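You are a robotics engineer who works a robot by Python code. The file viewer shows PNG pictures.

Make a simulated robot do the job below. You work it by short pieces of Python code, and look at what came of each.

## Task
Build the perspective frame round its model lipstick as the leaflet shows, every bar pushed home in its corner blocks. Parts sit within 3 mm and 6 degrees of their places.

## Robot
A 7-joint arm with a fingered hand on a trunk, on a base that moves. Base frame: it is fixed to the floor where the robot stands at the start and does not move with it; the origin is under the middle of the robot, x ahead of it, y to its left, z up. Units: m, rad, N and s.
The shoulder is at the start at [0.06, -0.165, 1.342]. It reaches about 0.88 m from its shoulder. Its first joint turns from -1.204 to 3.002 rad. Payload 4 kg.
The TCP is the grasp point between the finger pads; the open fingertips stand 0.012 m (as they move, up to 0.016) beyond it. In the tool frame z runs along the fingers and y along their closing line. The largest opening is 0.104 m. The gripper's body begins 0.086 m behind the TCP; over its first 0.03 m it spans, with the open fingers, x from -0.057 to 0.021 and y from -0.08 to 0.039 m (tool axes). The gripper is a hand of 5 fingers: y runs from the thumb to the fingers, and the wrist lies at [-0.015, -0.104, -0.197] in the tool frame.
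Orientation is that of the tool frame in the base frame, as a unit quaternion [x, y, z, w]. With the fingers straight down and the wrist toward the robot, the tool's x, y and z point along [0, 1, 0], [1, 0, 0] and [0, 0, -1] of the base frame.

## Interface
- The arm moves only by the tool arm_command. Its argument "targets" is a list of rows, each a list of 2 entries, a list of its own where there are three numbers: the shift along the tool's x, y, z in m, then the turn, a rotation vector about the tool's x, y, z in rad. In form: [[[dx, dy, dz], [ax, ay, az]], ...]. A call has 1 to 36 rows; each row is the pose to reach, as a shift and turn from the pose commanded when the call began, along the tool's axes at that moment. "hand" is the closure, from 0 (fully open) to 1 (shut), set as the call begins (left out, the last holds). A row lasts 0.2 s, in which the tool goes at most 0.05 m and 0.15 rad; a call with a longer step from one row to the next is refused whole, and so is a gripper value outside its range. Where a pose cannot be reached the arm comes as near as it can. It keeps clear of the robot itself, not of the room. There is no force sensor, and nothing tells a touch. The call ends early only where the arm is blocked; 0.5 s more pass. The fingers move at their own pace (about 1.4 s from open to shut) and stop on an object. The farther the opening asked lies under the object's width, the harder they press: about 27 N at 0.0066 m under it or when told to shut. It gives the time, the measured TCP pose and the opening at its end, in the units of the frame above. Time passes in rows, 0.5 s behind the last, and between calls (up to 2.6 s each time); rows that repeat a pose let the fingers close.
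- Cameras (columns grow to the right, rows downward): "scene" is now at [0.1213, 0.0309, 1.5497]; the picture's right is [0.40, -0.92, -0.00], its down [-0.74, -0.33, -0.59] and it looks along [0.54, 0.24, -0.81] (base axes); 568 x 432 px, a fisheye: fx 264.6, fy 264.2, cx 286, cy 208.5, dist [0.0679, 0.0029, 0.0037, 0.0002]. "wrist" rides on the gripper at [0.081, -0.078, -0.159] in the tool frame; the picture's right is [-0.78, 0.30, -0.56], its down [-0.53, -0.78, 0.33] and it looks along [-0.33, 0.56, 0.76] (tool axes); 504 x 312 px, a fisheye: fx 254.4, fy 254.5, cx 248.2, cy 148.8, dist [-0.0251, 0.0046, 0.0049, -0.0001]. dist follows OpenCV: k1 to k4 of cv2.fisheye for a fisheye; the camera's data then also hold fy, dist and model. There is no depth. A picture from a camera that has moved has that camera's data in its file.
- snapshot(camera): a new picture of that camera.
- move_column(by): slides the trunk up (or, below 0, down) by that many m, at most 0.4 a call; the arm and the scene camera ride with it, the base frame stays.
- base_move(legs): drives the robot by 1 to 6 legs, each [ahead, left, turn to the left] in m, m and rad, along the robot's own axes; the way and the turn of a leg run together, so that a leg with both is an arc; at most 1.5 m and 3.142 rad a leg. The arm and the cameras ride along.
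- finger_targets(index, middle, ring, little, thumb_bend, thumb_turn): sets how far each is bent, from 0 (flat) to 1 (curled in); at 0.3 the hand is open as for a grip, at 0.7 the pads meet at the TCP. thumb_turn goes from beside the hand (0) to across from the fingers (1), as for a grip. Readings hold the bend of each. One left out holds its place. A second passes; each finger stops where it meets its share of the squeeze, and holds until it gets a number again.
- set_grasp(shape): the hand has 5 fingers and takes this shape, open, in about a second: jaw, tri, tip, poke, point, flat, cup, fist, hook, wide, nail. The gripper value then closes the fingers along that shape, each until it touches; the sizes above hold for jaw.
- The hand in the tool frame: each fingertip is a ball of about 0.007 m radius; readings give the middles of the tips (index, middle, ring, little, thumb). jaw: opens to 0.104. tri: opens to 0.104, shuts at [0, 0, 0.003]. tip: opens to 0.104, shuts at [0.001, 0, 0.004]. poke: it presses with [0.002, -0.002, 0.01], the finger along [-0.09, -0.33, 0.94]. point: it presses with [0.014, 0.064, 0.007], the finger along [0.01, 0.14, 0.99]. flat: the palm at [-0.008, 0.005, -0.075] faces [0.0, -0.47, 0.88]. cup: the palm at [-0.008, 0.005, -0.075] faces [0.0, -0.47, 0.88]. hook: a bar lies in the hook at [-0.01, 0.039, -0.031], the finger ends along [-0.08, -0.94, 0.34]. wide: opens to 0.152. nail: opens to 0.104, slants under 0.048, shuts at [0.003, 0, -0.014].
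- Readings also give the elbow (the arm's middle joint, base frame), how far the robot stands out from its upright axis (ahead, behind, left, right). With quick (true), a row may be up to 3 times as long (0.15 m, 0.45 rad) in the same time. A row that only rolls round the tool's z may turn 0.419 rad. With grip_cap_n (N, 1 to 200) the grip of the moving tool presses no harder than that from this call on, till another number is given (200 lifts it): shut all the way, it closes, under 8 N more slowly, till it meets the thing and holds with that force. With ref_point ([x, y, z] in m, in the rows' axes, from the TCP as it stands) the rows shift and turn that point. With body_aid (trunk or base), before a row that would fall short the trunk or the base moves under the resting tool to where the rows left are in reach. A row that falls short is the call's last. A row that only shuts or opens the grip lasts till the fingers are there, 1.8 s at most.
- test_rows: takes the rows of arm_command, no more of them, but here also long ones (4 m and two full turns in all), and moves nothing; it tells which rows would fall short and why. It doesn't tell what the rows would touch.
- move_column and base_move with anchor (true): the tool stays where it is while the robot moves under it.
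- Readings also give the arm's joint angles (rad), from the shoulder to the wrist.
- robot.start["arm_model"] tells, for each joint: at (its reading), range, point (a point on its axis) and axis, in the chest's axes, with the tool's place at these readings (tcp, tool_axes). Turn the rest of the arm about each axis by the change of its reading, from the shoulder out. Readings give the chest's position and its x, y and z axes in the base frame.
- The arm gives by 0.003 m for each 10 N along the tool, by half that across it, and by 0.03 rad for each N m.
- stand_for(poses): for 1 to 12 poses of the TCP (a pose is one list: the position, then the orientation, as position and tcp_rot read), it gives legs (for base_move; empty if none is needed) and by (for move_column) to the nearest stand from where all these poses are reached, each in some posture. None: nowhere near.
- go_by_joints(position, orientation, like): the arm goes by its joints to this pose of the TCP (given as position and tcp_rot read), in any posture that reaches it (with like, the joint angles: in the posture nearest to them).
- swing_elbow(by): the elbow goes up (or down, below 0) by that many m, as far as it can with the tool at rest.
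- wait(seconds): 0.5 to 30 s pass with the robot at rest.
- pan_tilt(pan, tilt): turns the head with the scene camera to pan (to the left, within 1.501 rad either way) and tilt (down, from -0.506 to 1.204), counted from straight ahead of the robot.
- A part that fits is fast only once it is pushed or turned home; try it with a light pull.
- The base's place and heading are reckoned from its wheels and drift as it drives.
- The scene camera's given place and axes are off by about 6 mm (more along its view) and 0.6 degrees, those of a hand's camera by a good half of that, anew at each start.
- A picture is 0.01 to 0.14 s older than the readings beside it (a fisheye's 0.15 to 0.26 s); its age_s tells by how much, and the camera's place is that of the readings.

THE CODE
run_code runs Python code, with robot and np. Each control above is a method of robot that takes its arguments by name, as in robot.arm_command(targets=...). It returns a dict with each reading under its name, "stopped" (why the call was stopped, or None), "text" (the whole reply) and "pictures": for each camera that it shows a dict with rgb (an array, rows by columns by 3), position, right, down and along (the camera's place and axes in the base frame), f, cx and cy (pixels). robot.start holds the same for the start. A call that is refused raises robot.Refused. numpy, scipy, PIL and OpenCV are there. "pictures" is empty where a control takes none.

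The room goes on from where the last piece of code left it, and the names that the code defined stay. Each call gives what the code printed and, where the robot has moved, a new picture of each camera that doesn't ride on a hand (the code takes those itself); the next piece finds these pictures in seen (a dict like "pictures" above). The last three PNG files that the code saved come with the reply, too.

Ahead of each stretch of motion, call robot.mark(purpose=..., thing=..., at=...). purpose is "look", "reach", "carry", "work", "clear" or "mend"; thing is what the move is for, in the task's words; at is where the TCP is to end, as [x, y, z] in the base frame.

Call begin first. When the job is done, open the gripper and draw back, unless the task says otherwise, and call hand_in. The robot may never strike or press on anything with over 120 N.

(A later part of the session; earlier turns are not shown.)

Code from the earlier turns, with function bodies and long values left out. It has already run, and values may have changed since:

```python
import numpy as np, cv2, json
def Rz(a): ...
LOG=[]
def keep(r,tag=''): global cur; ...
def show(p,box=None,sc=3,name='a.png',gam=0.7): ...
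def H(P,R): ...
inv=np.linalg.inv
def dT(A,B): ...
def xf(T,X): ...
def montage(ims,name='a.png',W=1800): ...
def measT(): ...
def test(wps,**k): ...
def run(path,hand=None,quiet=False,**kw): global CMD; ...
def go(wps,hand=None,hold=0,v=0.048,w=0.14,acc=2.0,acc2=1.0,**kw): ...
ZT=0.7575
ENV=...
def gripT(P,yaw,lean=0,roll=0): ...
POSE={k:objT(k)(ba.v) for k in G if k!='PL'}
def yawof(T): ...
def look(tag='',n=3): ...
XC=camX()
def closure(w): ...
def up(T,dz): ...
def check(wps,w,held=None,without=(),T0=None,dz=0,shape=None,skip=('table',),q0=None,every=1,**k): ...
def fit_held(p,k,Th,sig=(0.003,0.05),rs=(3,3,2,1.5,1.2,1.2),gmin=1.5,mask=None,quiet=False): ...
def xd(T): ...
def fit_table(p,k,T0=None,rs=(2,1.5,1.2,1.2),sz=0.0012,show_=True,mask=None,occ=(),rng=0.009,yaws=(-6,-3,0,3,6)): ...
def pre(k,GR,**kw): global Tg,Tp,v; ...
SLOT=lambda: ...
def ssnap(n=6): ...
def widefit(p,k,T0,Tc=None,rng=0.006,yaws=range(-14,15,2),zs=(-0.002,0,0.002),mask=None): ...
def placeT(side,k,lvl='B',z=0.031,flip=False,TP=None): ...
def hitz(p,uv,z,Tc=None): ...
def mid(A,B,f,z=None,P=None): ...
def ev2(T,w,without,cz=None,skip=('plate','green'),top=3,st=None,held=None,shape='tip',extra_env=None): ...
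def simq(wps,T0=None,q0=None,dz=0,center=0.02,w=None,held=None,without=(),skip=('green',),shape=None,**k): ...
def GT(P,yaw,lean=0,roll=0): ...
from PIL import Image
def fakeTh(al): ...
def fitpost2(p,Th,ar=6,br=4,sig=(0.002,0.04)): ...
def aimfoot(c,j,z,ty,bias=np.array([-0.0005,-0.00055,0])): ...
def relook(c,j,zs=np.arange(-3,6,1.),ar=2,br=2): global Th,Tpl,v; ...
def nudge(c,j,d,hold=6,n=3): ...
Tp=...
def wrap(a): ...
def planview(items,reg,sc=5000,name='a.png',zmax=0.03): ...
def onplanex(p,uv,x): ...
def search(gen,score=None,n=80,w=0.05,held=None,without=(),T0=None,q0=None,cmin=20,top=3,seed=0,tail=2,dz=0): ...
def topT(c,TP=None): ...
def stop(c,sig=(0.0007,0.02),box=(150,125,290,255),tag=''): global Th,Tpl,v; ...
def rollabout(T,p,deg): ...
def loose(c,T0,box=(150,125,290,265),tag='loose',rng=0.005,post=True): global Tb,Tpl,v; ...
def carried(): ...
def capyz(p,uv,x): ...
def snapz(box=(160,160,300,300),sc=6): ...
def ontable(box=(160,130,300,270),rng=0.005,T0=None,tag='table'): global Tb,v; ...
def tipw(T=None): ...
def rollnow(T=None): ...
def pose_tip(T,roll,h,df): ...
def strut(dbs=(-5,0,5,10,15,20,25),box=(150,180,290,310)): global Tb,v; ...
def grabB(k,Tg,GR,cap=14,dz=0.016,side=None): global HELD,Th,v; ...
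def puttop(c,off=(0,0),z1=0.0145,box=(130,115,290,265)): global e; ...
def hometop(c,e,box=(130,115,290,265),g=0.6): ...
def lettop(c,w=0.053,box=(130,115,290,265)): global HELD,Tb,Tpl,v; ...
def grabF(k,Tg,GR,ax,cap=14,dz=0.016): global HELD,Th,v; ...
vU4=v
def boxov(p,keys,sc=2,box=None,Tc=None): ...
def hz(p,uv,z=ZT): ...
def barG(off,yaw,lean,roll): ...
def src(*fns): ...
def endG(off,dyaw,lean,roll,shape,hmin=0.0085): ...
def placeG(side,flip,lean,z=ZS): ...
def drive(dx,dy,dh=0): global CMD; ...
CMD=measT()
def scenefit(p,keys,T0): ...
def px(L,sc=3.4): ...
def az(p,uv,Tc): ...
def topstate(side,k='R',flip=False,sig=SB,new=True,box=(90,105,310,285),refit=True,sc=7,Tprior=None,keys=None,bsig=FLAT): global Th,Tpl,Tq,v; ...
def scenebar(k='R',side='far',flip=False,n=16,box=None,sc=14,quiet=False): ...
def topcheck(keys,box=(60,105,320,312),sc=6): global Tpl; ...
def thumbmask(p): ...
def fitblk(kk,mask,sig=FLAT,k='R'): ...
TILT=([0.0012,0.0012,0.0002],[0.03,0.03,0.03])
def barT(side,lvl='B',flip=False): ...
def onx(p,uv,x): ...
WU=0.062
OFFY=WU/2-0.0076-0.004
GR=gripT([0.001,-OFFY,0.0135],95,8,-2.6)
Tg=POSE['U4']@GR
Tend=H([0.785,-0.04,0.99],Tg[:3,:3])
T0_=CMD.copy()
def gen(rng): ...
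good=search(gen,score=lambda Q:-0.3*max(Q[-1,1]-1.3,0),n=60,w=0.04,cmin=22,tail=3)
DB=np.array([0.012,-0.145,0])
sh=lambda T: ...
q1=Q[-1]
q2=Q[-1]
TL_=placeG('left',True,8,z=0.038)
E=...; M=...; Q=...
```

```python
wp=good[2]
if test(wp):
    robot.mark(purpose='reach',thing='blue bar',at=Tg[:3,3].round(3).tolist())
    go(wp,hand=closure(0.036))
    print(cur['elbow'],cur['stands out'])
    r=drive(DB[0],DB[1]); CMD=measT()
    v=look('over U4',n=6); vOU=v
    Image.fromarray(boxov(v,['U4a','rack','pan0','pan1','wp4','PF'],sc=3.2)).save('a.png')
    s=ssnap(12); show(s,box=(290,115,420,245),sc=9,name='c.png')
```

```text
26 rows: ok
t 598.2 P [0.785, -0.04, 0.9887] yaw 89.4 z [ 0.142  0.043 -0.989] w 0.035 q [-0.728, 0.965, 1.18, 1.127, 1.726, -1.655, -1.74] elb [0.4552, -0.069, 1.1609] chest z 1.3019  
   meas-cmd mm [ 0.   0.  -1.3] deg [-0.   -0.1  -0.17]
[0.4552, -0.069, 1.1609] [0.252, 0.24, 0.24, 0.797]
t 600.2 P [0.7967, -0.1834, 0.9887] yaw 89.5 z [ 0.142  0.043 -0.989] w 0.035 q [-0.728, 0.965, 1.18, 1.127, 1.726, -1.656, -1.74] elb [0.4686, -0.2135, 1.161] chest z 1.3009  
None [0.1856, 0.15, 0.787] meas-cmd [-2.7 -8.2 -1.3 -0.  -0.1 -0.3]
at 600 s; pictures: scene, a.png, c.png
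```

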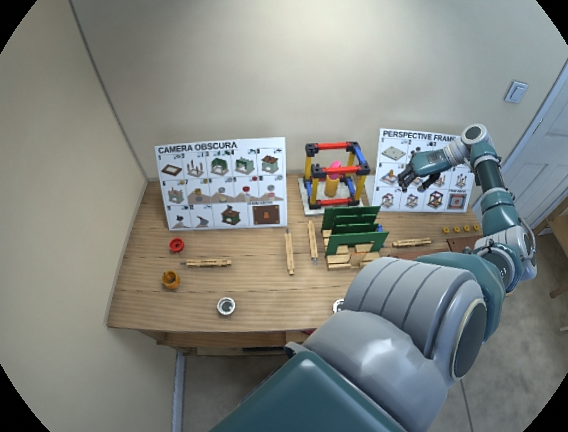

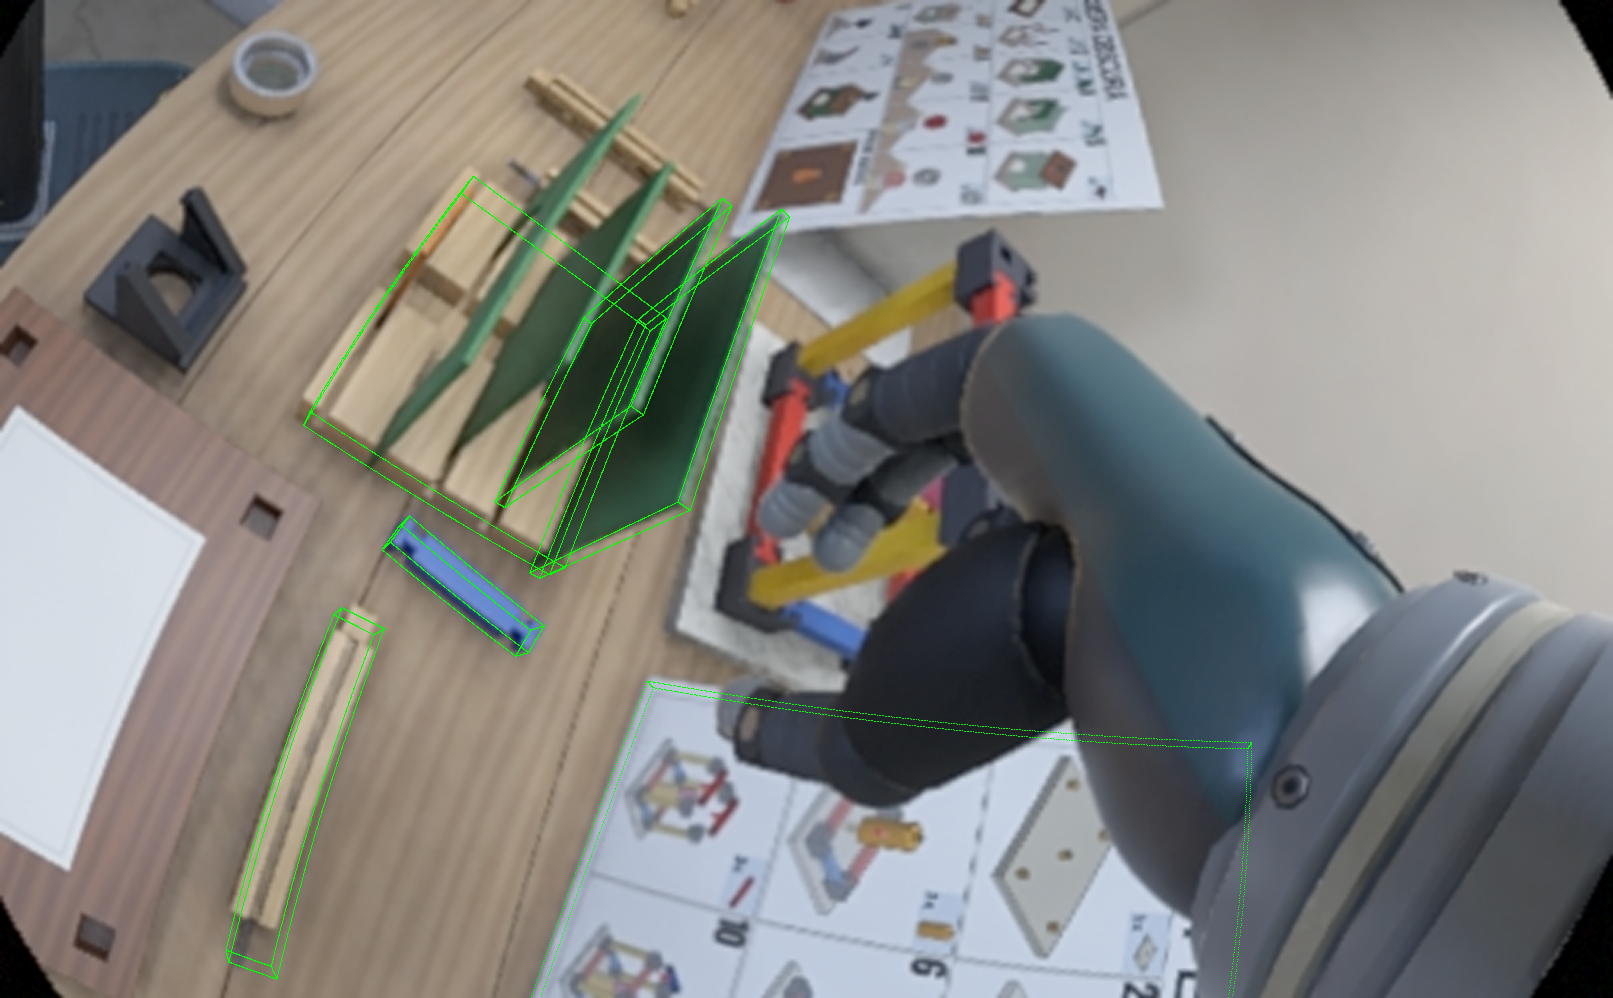

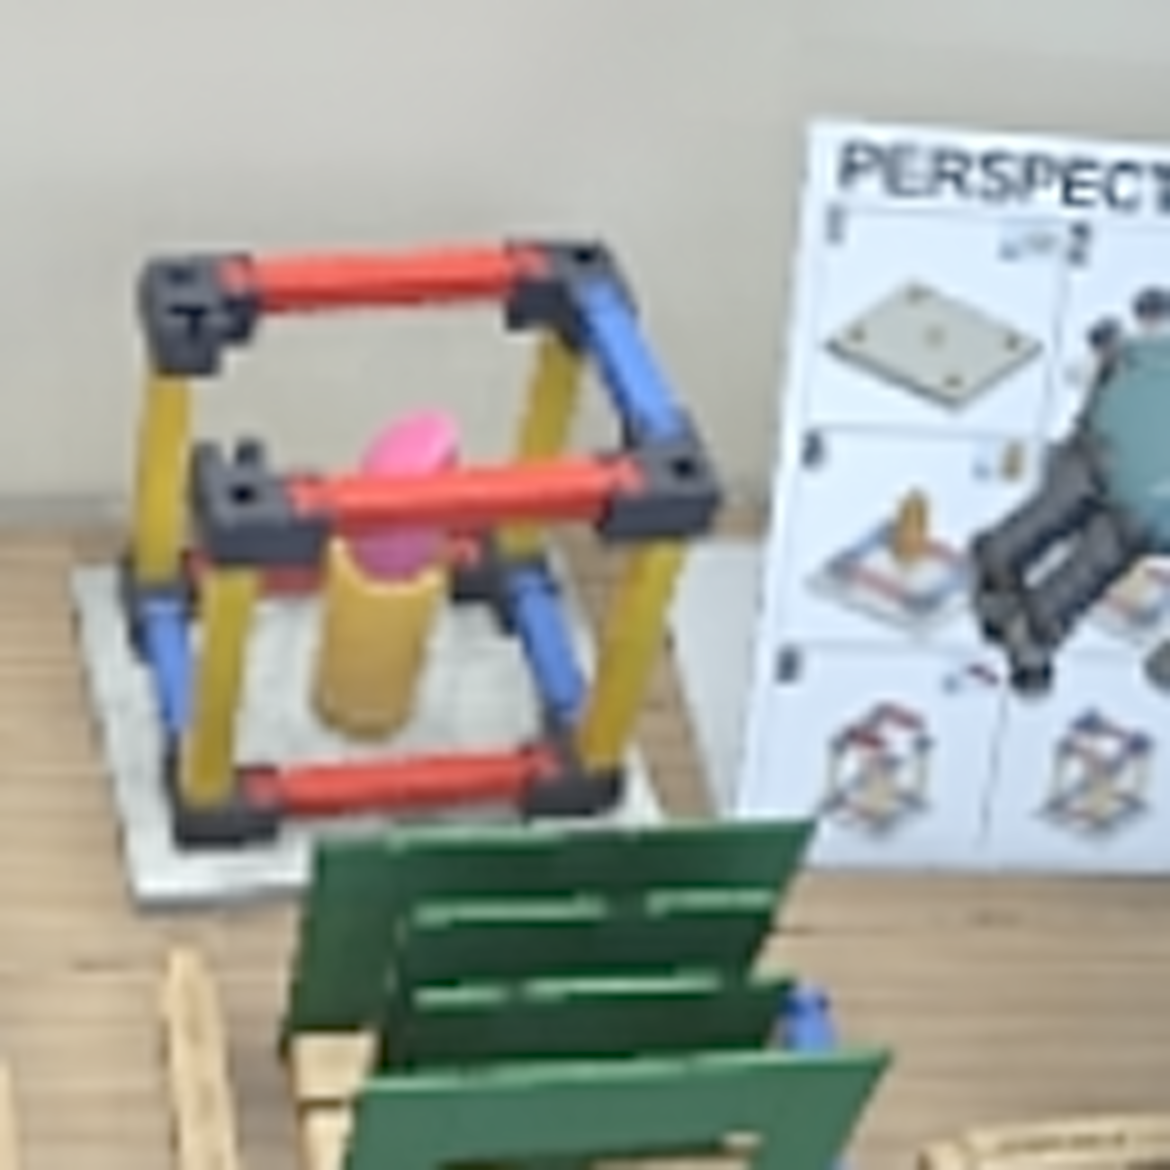

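```python
Tt=fit_table(v,'U4',show_=False,rng=0.005,sz=0.0005); Tu=v['T']@Tt
POSE['U4']=H(np.r_[Tu[:2,3],ZT],Rz(np.degrees(np.arctan2(Tu[1,0],Tu[0,0])))); Tg=POSE['U4']@GR
T1=H(Tg[:3,3]+[0,-0.004,0.026],Tg[:3,:3]); wp=[H(Tg[:3,3]+[0.002,-0.016,0.10],Tg[:3,:3]),(T1,0.035)]
check(wp,WU,shape='tri',skip=('table','green'))
if test(wp):
    go(wp,hand=closure(WU),hold=1)
    Tg=pre('U4',GR,sz=0.0006,rng=0.005); print(cur['fingertips'])
    Image.fromarray(boxov(v,['U4a','rack','pan0','pan1','wp4'],sc=6,box=(110,40,380,290))).save('c.png')
```

```text
U4 moved [ 0.   0.7  0.   0.  -0.   0.2] sd [0.18 0.19 0.47] [(109, 109, 0.08)]
0:89 pan0/tip | 1:69 pan0/tip | 2:36 pan0/tip | 3:18 pan0/tip | 4:15 pan0/finger | 5:14 pan1/finger | 6:11 pan1/finger | 7:11 pan1/finger | joint margin 0.34 [-0.37  0.8   0.86  0.81  1.52 -1.48 -2.09]
8 rows: ok
t 602.4 P [0.7724, -0.1668, 0.7963] yaw 89.4 z [ 0.142  0.043 -0.989] w 0.0617 q [-0.421, 0.82, 0.808, 0.822, 1.607, -1.44, -2.079] elb [0.4707, -0.1656, 1.094] chest z 1.3009  
   meas-cmd mm [-0.5 -0.9 -1. ] deg [-0.   -0.12 -0.35]
U4 moved [-1.  -0.5  0.2  0.  -0.  -0.1] sd [0.19 0.2  0.3 ] [(204, 209, 0.1)]
to go [ -0.9   4.4 -24.4   0.1   0.2   0.2]
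[[0.009, 0.0381, 0.0041], [-0.0086, 0.0389, 0.004], [-0.0252, -0.0076, -0.0552], [-0.036, -0.0079, -0.0629], [0.0, -0.0383, 0.0033]]
at 602 s; pictures: scene, a.png, b.png, c.png
```

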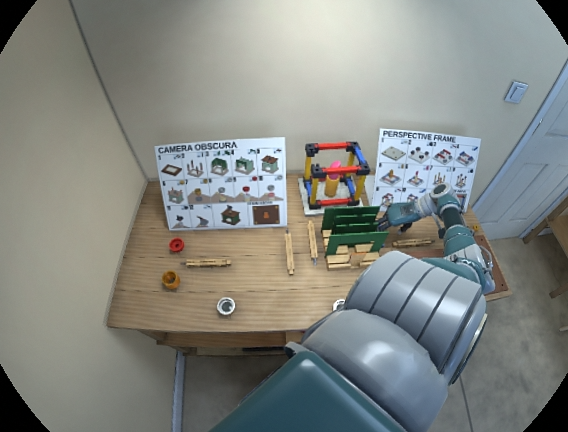

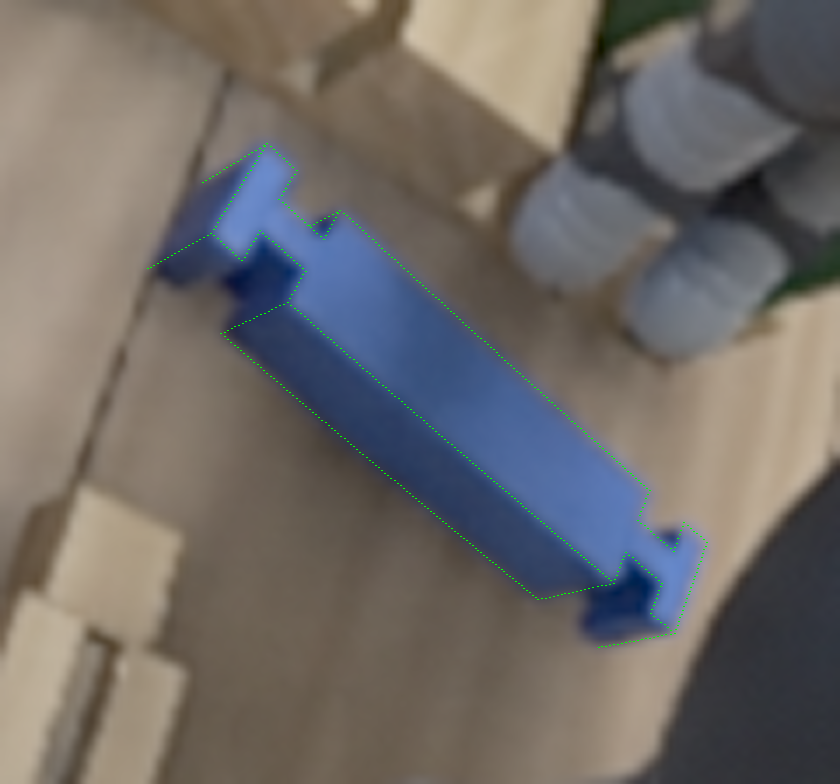

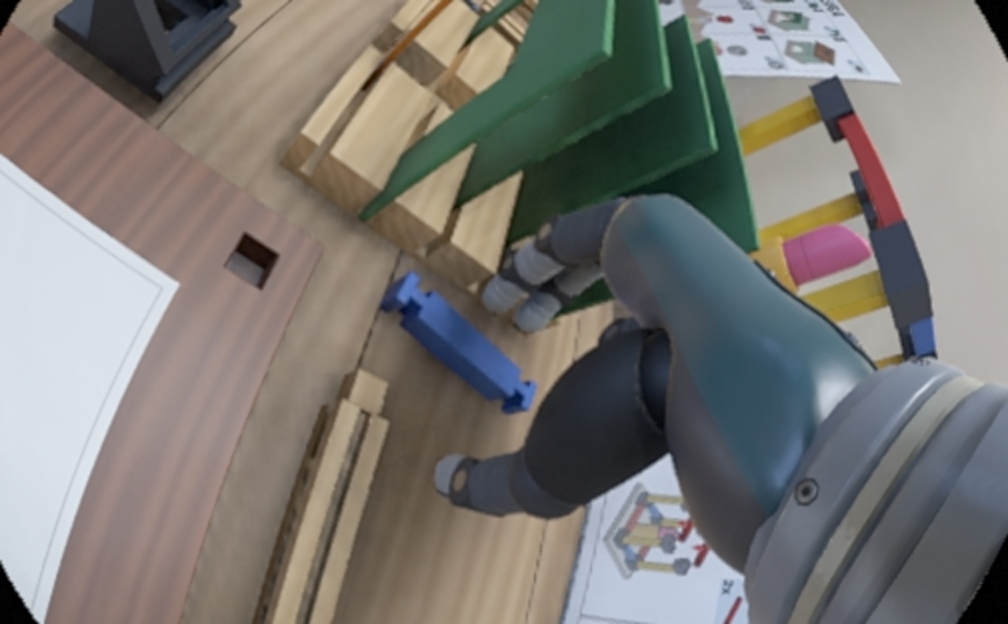

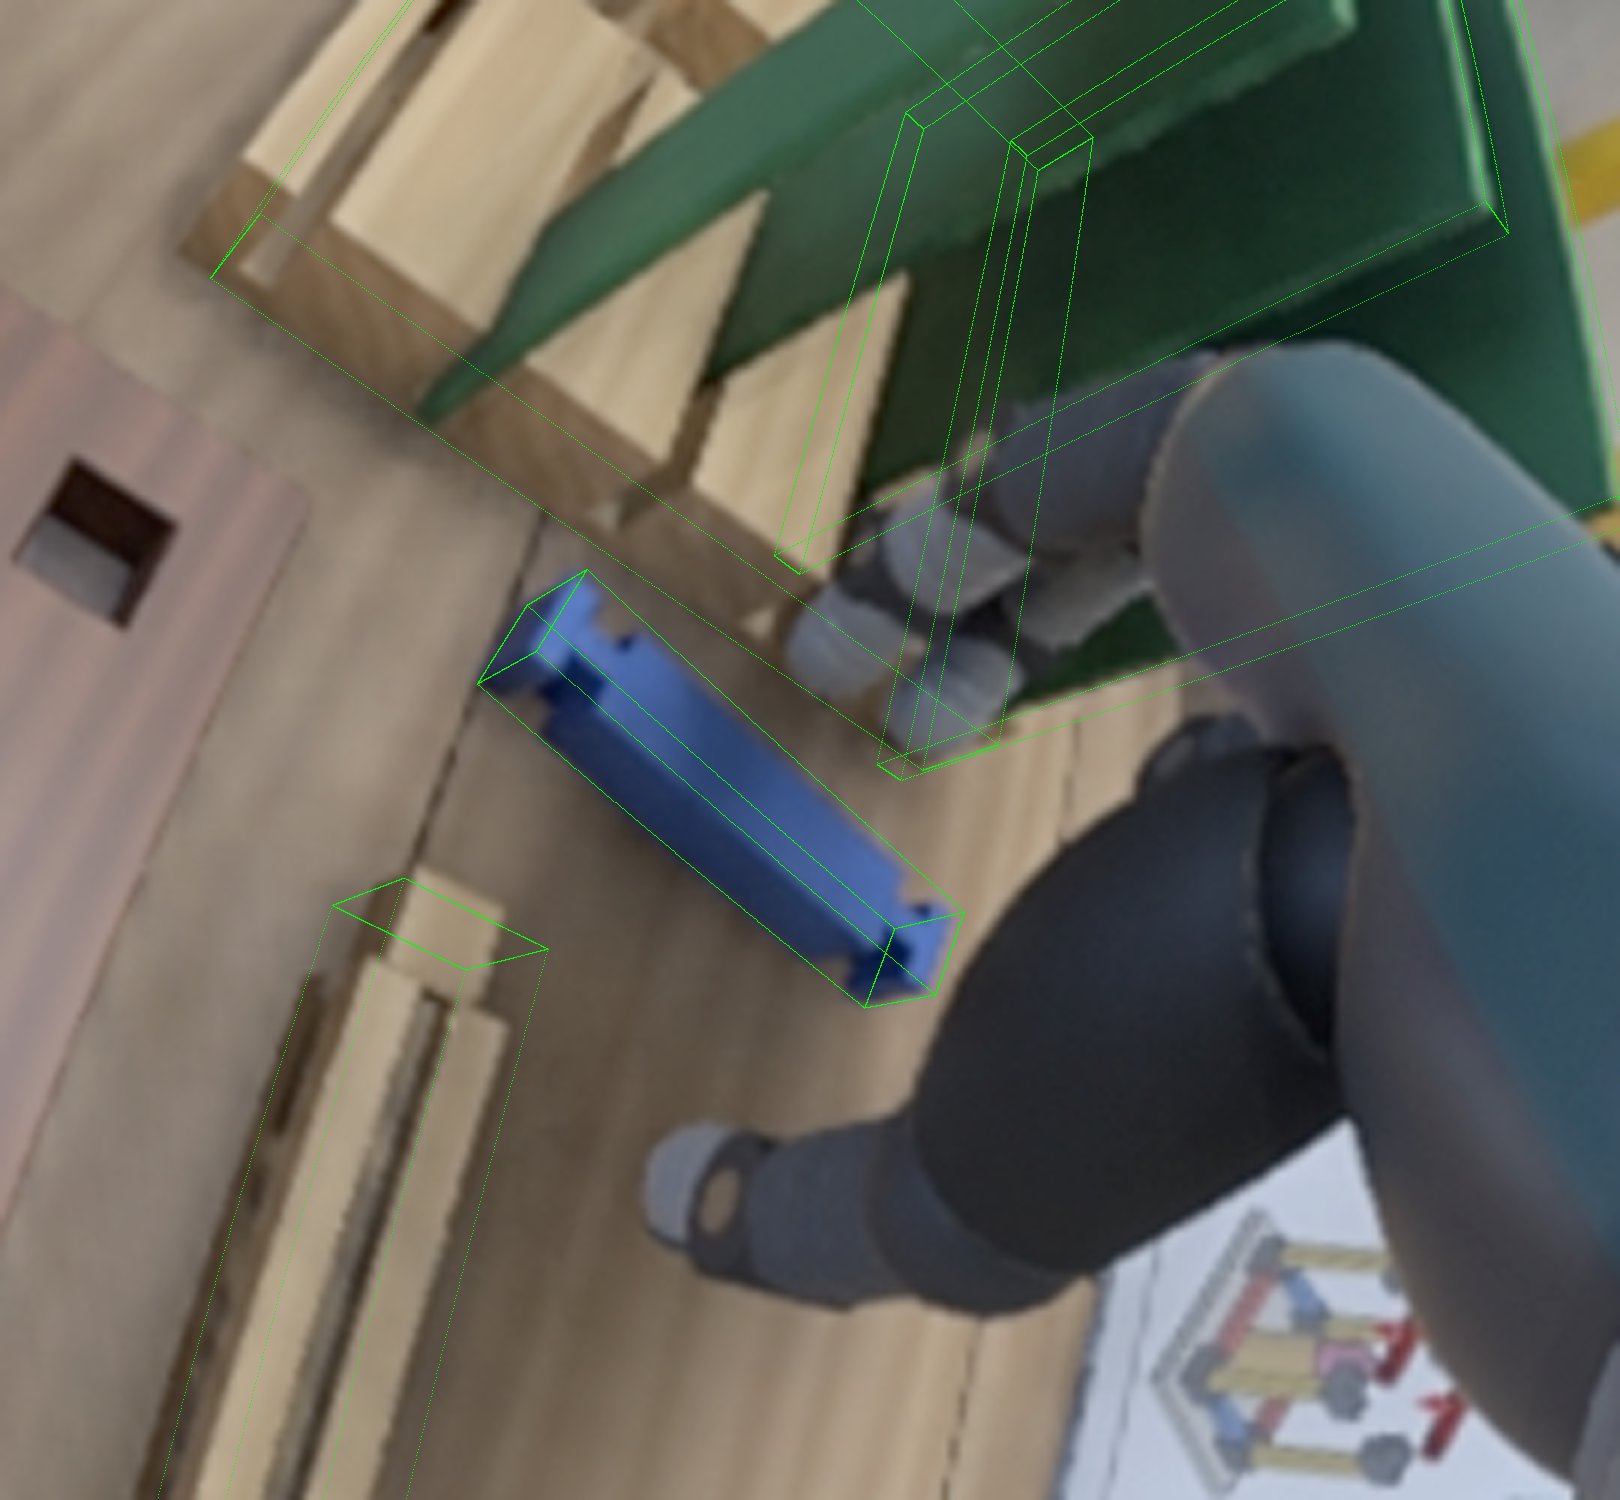

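```python
WU=0.072
GR=gripT([0.003,-(0.0435-0.007-0.0076-0.0032),0.0135],95,8,-2.6); Tg=CMD@Tp@GR; print(dT(Tg,CMD).round(1))
X_=xf(inv(Tp)@inv(CMD)@Tg,np.array([[0.009,0.0435,0.004],[-0.0086,0.0435,0.004]])); print('tips in bar frame',(X_*1000).round(1))
Xw=xf(v['T']@inv(CMD)@Tg,np.array([[0.009,0.0435,0.004],[0.009,0.046,-0.011],[-0.0086,0.0435,0.004]])); print(Xw.round(4))
print('rack foot',hitz(v,np.array([(545,505),(740,635)])/6-0.5+[110,40],ZT,v['T']@XC).round(4).tolist(),'top',hitz(v,np.array([(692,482),(825,582)])/6-0.5+[110,40],ZT+0.022,v['T']@XC).round(4).tolist())
wp=[(up(Tg,0.016),0.01),(Tg,0.008)]
if test(wp):
    go(wp,acc=1,acc2=1,hand=closure(WU),hold=1)
    v=look('around U4',n=5); Tp=fit_table(v,'U4',sz=0.0006,rng=0.003); print(cur['fingertips']); print('tips in bar frame',(xf(inv(Tp),np.array(cur['fingertips'])[[0,1,4]])*1000).round(1)); show(v,name='b.png',sc=2)
```

```text
[  0.5  -2.1 -24.4   0.1   0.2   0.2]
tips in bar frame [[-9.4 17.  10.2]
 [ 8.  18.5 12.7]]
[[ 0.7652 -0.1251  0.7682]
 [ 0.7631 -0.1232  0.7831]
 [ 0.7826 -0.1253  0.7706]]
rack foot [[0.7285, -0.1137, 0.7578], [0.7684, -0.1098, 0.7578]] top [[0.7397, -0.1107, 0.7798], [0.7669, -0.1089, 0.7798]]
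6 rows: ok
t 603.9 P [0.774, -0.1664, 0.7784] yaw 90.2 z [ 0.148  0.066 -0.987] w 0.0735 q [-0.319, 0.845, 0.756, 0.653, 1.6, -1.45, -2.194] elb [0.4888, -0.1524, 1.0933] chest z 1.3019  
   meas-cmd mm [0.6 1.6 5.6] deg [ 1.15 -0.64  0.21]
U4 moved [-0.3  2.   0.9  0.  -0.   0. ] sd [0.21 0.32 0.38] [(191, 198, 0.13)]
[[0.009, 0.0431, 0.0041], [-0.0093, 0.0439, 0.0031], [-0.0252, -0.0076, -0.0552], [-0.036, -0.0079, -0.0629], [-0.0002, -0.0436, 0.0032]]
tips in bar frame [[-10.1  16.   16.3]
 [  7.8  18.3  20. ]
 [  7.5 -69.4  12.9]]
at 604 s; pictures: scene, a.png, b.png
```

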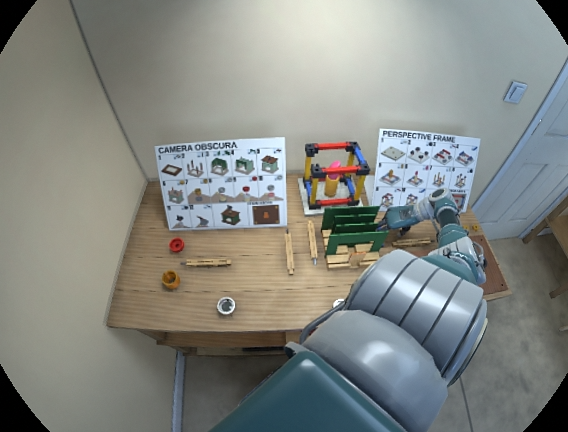

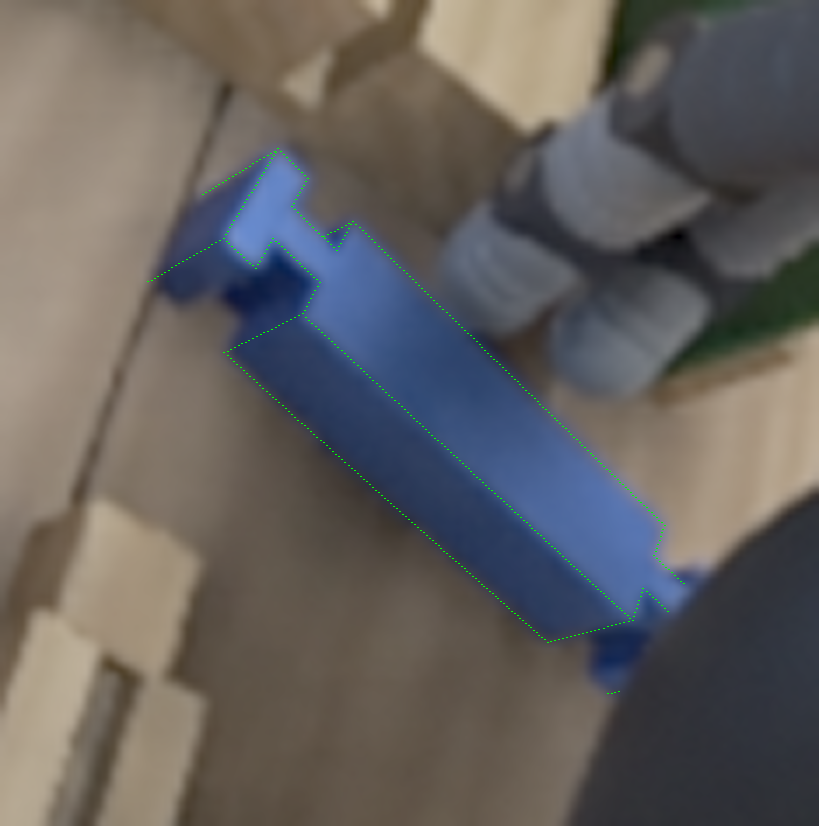

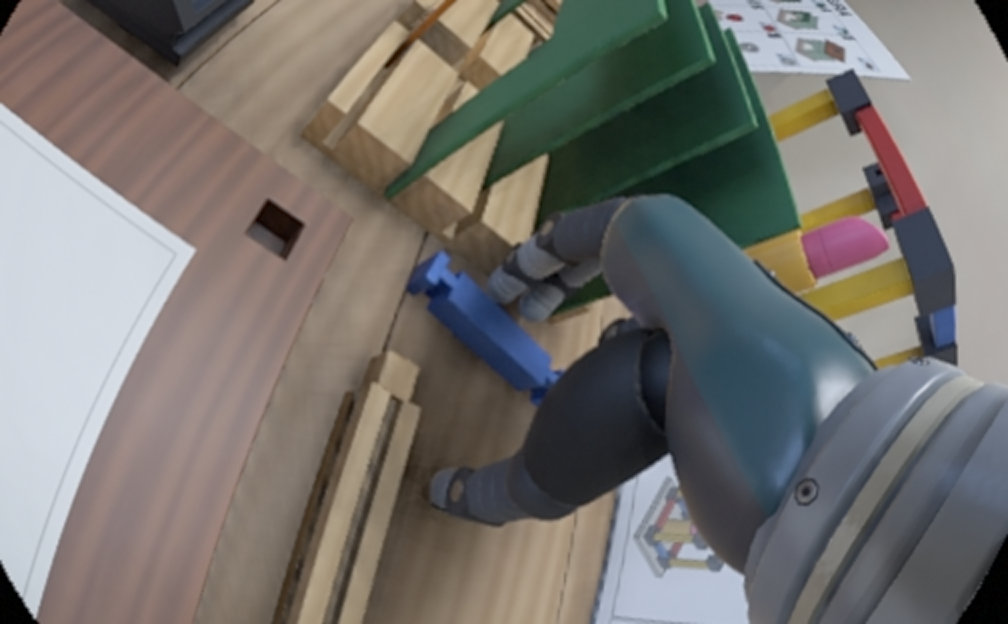

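```python
robot.mark(purpose='mend',thing='blue bar',at=[0.773,-0.174,0.773])
T0_=CMD.copy(); mv=lambda d:H(T0_[:3,3]+np.array(d)/1000,T0_[:3,:3])
run([mv([0,0,4]),mv([0,0,7]),mv([0,-3,6.5]),mv([0,-5.5,4]),mv([0,-6,1]),mv([0,-6,0]),mv([0,-6,0])])
vA=v; v=look('around U4',n=5); Tp=fit_table(v,'U4',sz=0.0006,rng=0.008); print('tips in bar frame',(xf(inv(Tp),np.array(cur['fingertips'])[[0,1,4]])*1000).round(1)); 
Image.fromarray(boxov(v,['rack','pan0','pan1','wp4'],sc=6,box=(110,40,380,290))).save('c.png')
```

```text
t 605.4 P [0.7748, -0.1734, 0.774] yaw 90.1 z [ 0.142  0.044 -0.989] w 0.0732 q [-0.311, 0.853, 0.747, 0.627, 1.588, -1.442, -2.206] elb [0.4967, -0.1512, 1.0923] chest z 1.3004  
   meas-cmd mm [1.4 0.6 1.2] deg [-0.11 -0.29  0.13]
U4 moved [-0.5 -2.9  0.7 -0.  -0.   0.8] sd [0.21 0.31 0.38] [(186, 189, 0.14)]
tips in bar frame [[ -7.8  13.6  11.4]
 [  9.8  14.8  14.1]
 [  8.3 -72.1   9.7]]
at 605 s; pictures: scene, a.png, c.png
```

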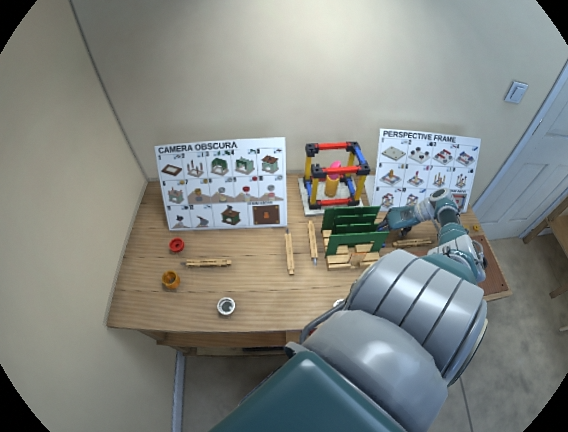

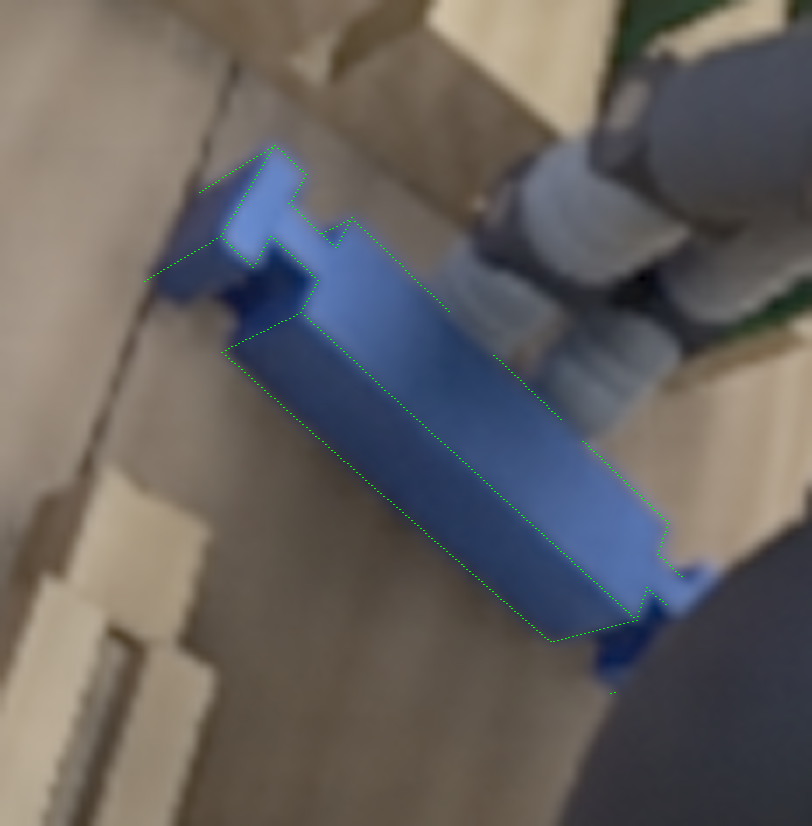

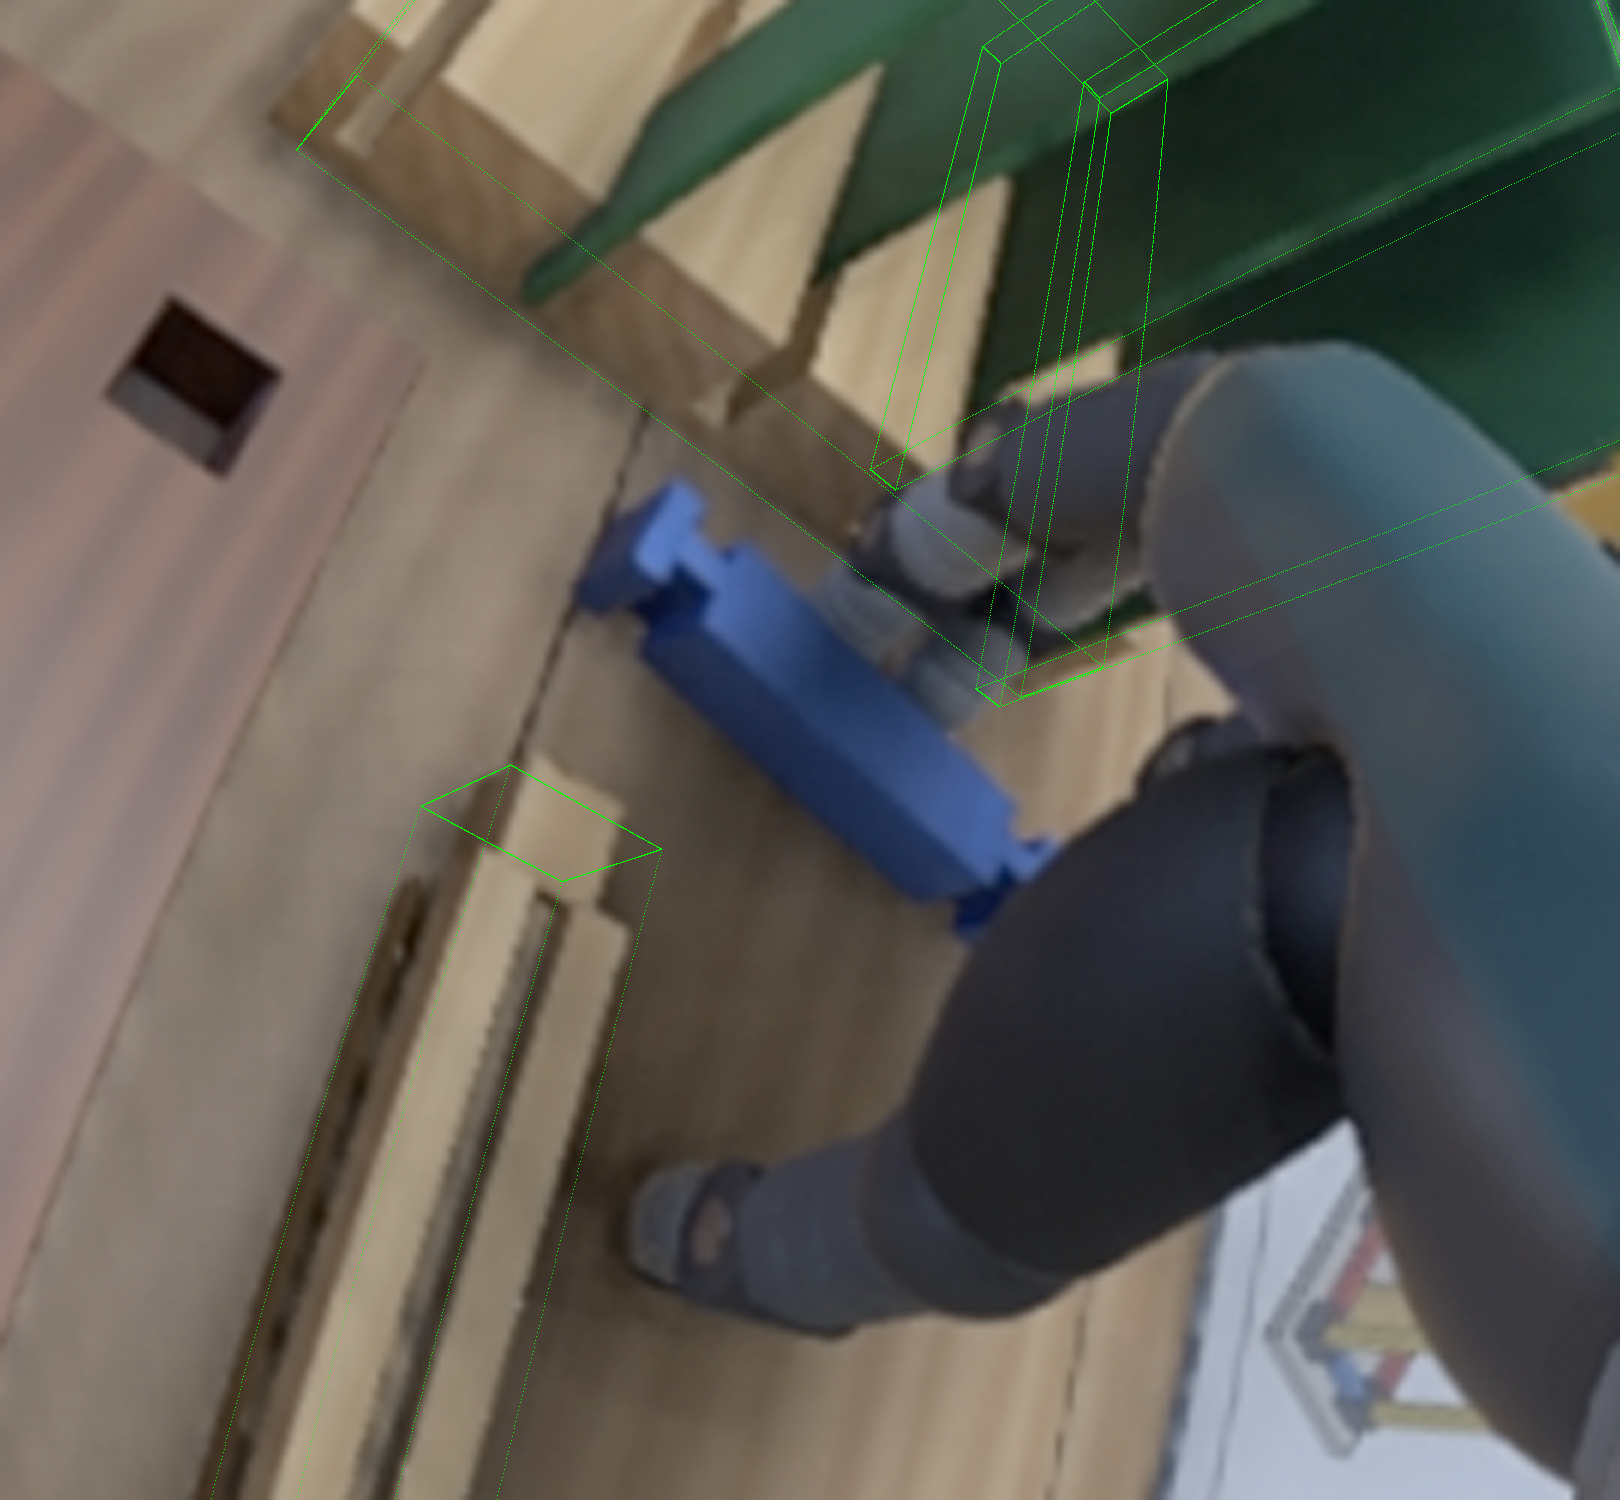

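```python
robot.mark(purpose='reach',thing='blue bar',at=[0.774,-0.163,0.773])
T0_=CMD.copy()
run([mv([0,0,-0.6]),mv([0,1,-1.2]),mv([0,4,-1.2]),mv([0,7.5,-1.2]),mv([0,10,-1.2]),mv([0,10,-1.2]),mv([0,10,-1.2])],hand=closure(0.011)); print(cur['fingertips'])
GR=gripT([0.0015,0,0.0135],90,8,-2.6)
v=look('grip U4',n=6); Th=fit_table(v,'U4',T0=v['T']@inv(GR),rng=0.005,yaws=(-4,-2,0,2,4),sz=0.0008); print('grip vs plan',xd(Th@GR)); ThT=Th.copy()
Th2=fit_held(v,'U',Th,sig=(0.001,0.05)); show(v,name='b.png',sc=2)
```

```text
t 608.5 P [0.7741, -0.1646, 0.7734] yaw 90.0 z [ 0.142  0.044 -0.989] w 0.0129 q [-0.326, 0.833, 0.749, 0.686, 1.583, -1.429, -2.168] elb [0.4908, -0.1502, 1.0916] chest z 1.3003  
   meas-cmd mm [ 0.7 -0.6  1.8] deg [-0.1  -0.29  0.01]
[[0.0087, 0.0091, 0.0037], [-0.0083, 0.0093, 0.0034], [-0.0251, -0.0049, -0.0625], [-0.0361, -0.0072, -0.0691], [-0.0011, -0.0166, 0.0018]]
U4 moved [-0.5 -4.   0.2  0.   0.  -1.4] sd [0.29 0.41 0.64] [(137, 146, 0.15)]
grip vs plan [ 0.4  -4.05 -0.43  0.2  -0.05  1.43]
U in hand moved mm [-0.2  0.   0. ] deg [0.22 0.36 0.19] sd [0.37 0.47 0.66] [0.74 0.63 0.45] [(137, 145, 0.14)]
at 609 s; pictures: scene, a.png, b.png
```

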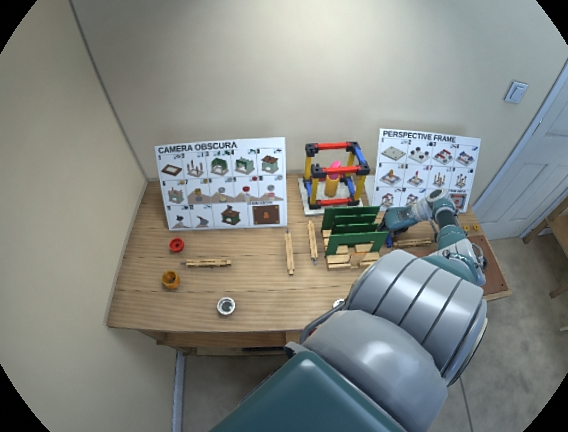

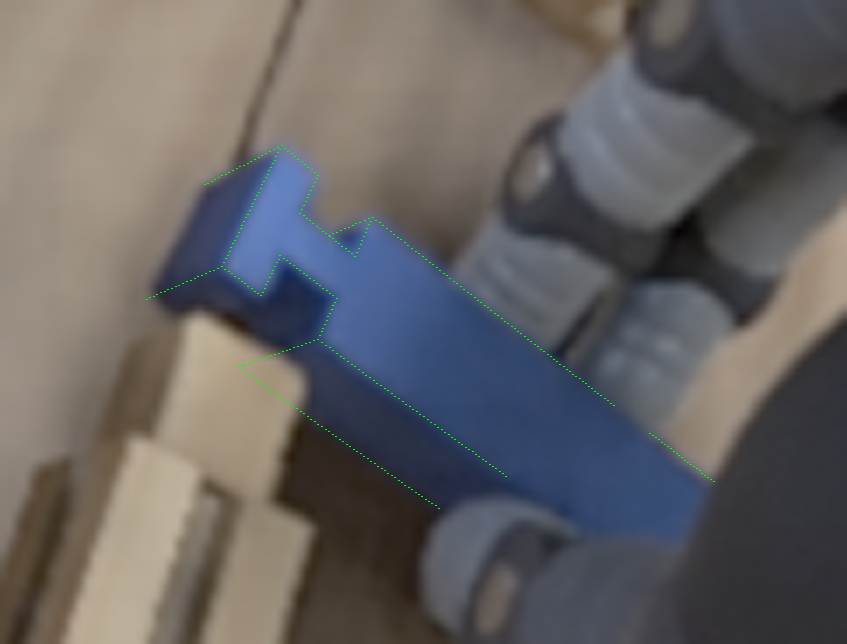

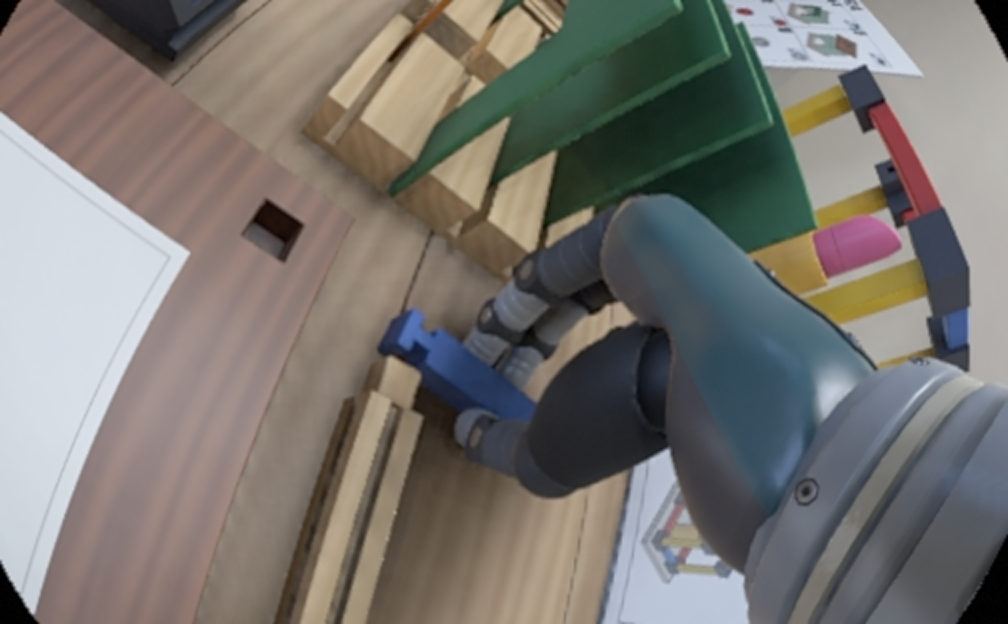

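```python
HELD='U4'; POSE.pop('U4'); Th=ThT
ENV['rack']=(H([0.733,-0.0275,ZT+0.012],Rz(4.5)),np.array([0.08,0.0865,0.012]))
Tend=placeT('left','U','BT',z=0.039,flip=True); print(Tend[:3,3],yawof(Tend)); T0_=CMD.copy()
def gen(rng):
    W1=H(T0_[:3,3]+[0,0,0.035],T0_[:3,:3])
    W2=mid(T0_,Tend,rng.uniform(0.0,0.4),P=[rng.uniform(0.775,0.80),rng.uniform(-0.185,-0.165),rng.uniform(0.93,0.98)])
    W3=mid(T0_,Tend,rng.uniform(0.5,1.0),P=[rng.uniform(0.81,0.87),rng.uniform(-0.08,0.04),rng.uniform(1.0,1.02)])
    W4=H(Tend[:3,3]+[-0.014,-0.012,0.022],Tend[:3,:3])
    return [(W1,0.025),W2,W3,W4,(Tend,0.02)]
good=search(gen,n=50,w=0.013,held=('U4',Th),cmin=10,tail=2)
```

```text
[0.9506 0.0995 0.9838] 98.8782700546331
score 0.02 rows 16 marg 0.42 step 0.34 clear [8, 8, 14, 11, 25, 46, 54, 39, 25, 23, 30, 33, 29, 22, 15, 13] q [ 0.62  1.07 -0.19  0.76  1.67 -1.46 -1.63] [([0.773, -0.164, 0.807], 89), ([0.793, -0.174, 0.946], 90), ([0.863, 0.032, 1.007], 96), ([0.937, 0.087, 1.006], 98), ([0.951, 0.099, 0.984], 98)]
score 0.01 rows 16 marg 0.42 step 0.35 clear [8, 8, 14, 14, 28, 43, 49, 49, 33, 26, 27, 31, 28, 22, 15, 13] q [ 0.62  1.07 -0.19  0.76  1.67 -1.46 -1.63] [([0.773, -0.164, 0.807], 89), ([0.78, -0.172, 0.94], 91), ([0.846, 0.035, 1.001], 96), ([0.937, 0.087, 1.006], 98), ([0.951, 0.099, 0.984], 98)]
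score 0.00 rows 16 marg 0.40 step 0.34 clear [8, 8, 14, 10, 25, 49, 58, 39, 28, 30, 34, 34, 29, 22, 15, 13] q [ 0.63  1.08 -0.2   0.76  1.68 -1.46 -1.63] [([0.773, -0.164, 0.807], 89), ([0.796, -0.177, 0.946], 90), ([0.857, -0.022, 1.008], 98), ([0.937, 0.087, 1.006], 98), ([0.951, 0.099, 0.984], 98)]
at 609 s; pictures: none, as the robot has not moved
```

```python
wp=[good[1][0],H([0.775,-0.174,0.86],T0_[:3,:3]),H([0.781,-0.17,0.96],good[1][1][:3,:3]),H([0.845,0.02,1.014],good[1][2][:3,:3]),good[1][3],good[1][4]]
Q,E,M,C=simq(wp,center=0,w=0.013,held=('U4',Th),skip=('green','table')); print(C,M.min(),Q[-1].round(2))
if test(wp):
    robot.mark(purpose='carry',thing='blue bar',at=Tend[:3,3].round(3).tolist())
    go(wp,hold=1)
    v=look('bar left top',n=8); show(v,name='b.png',sc=3)
    T0_=widefit(v,'U',Th,yaws=range(-4,5,2),zs=(-0.001,0,0.001),rng=0.004)
    Th=fit_held(v,'U',T0_,sig=([0.002,0.002,0.001],[0.04,0.015,0.04])); print(xd(inv(ThT)@Th))
    BXL=(105,105,310,285)
    e=topstate('left','U',flip=True,new=False,sig=([0.002,0.002,0.001],[0.03,0.01,0.04]),bsig=TILT,box=BXL,sc=7.5)
    for kk,Tb in v['blk'].items(): print(kk,xd(Tb),'slot',(xf(Tb,np.array([[SLOT(),0,0.0255],[0,SLOT(),0.0255]]))*1000).round(2).tolist())
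```

```text
[ 8  8 16 16 33 54 66 55 43 38 37 36 30 22 15 13] 0.39706669446360987 [ 0.63  1.09 -0.23  0.76  1.71 -1.45 -1.63]
16 rows: ok
t 613.1 P [0.951, 0.0997, 0.9851] yaw 98.6 z [ 0.125  0.095 -0.988] w 0.0105 q [0.609, 1.075, -0.171, 0.785, 1.662, -1.461, -1.609] elb [0.6329, -0.0586, 1.1794] chest z 1.3014  
   meas-cmd mm [0.4 0.2 1.3] deg [-0.29 -0.01 -0.29]
[[ 4.959   0.     -0.001   0.     -0.0005]
 [ 4.955  -2.     -0.001   0.     -0.001 ]
 [ 4.9305  0.      0.      0.     -0.001 ]
 [ 4.8826 -2.      0.001  -0.0005 -0.0025]]
U in hand moved mm [ 0.3  0.2 -0.4] deg [ 1.92  0.53 -0.82] sd [0.31 0.37 0.62] [0.48 0.5  0.35] [(144, 148, 0.11)]
[ 0.32 -0.26 -1.39  1.92  0.53 -0.82]
U in hand moved mm [ 0.   0.1 -0.2] deg [0.08 0.15 0.06] sd [0.29 0.35 0.62] [0.47 0.42 0.3 ] [(142, 146, 0.11)]
group mm [-0.36 -0.04  0.51] deg [0.04 0.08 0.13] sd [0.07 0.08 0.13] [(44, 57, 0.67), (285, 287, 0.18), (131, 131, 0.19), (311, 313, 0.41), None]
frame vs map [-3.1   1.27  1.03 -0.12  0.13  0.2 ]
BTFL vs BUILT [-1.59 -0.52  0.03 -1.37  0.08  0.16] sd [0.42 0.3  0.2 ] [0.62 0.9  0.71] [(49, 57, 0.19)]
BTNL vs BUILT [-0.31 -0.19  0.11 -0.44  0.59  0.03] sd [0.14 0.09 0.17] [0.22 0.24 0.13] [(282, 284, 0.13)]
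>> bar in its place frame [ 3.06 -2.45 37.72  1.79  0.49 -1.27] ends [[3.1, -1.6, 38.1], [3.0, -3.3, 37.4]]
BTFL [  62.52   80.65  155.36    0.4     5.41 -178.66] slot [[41.37, 78.65, 180.7], [62.89, 58.09, 179.54]]
BTNL [-59.28  80.68 155.47   1.83   2.32 -90.14] slot [[-59.21, 58.46, 179.97], [-38.08, 79.45, 180.83]]
at 613 s; pictures: scene, b.png, a.png
```

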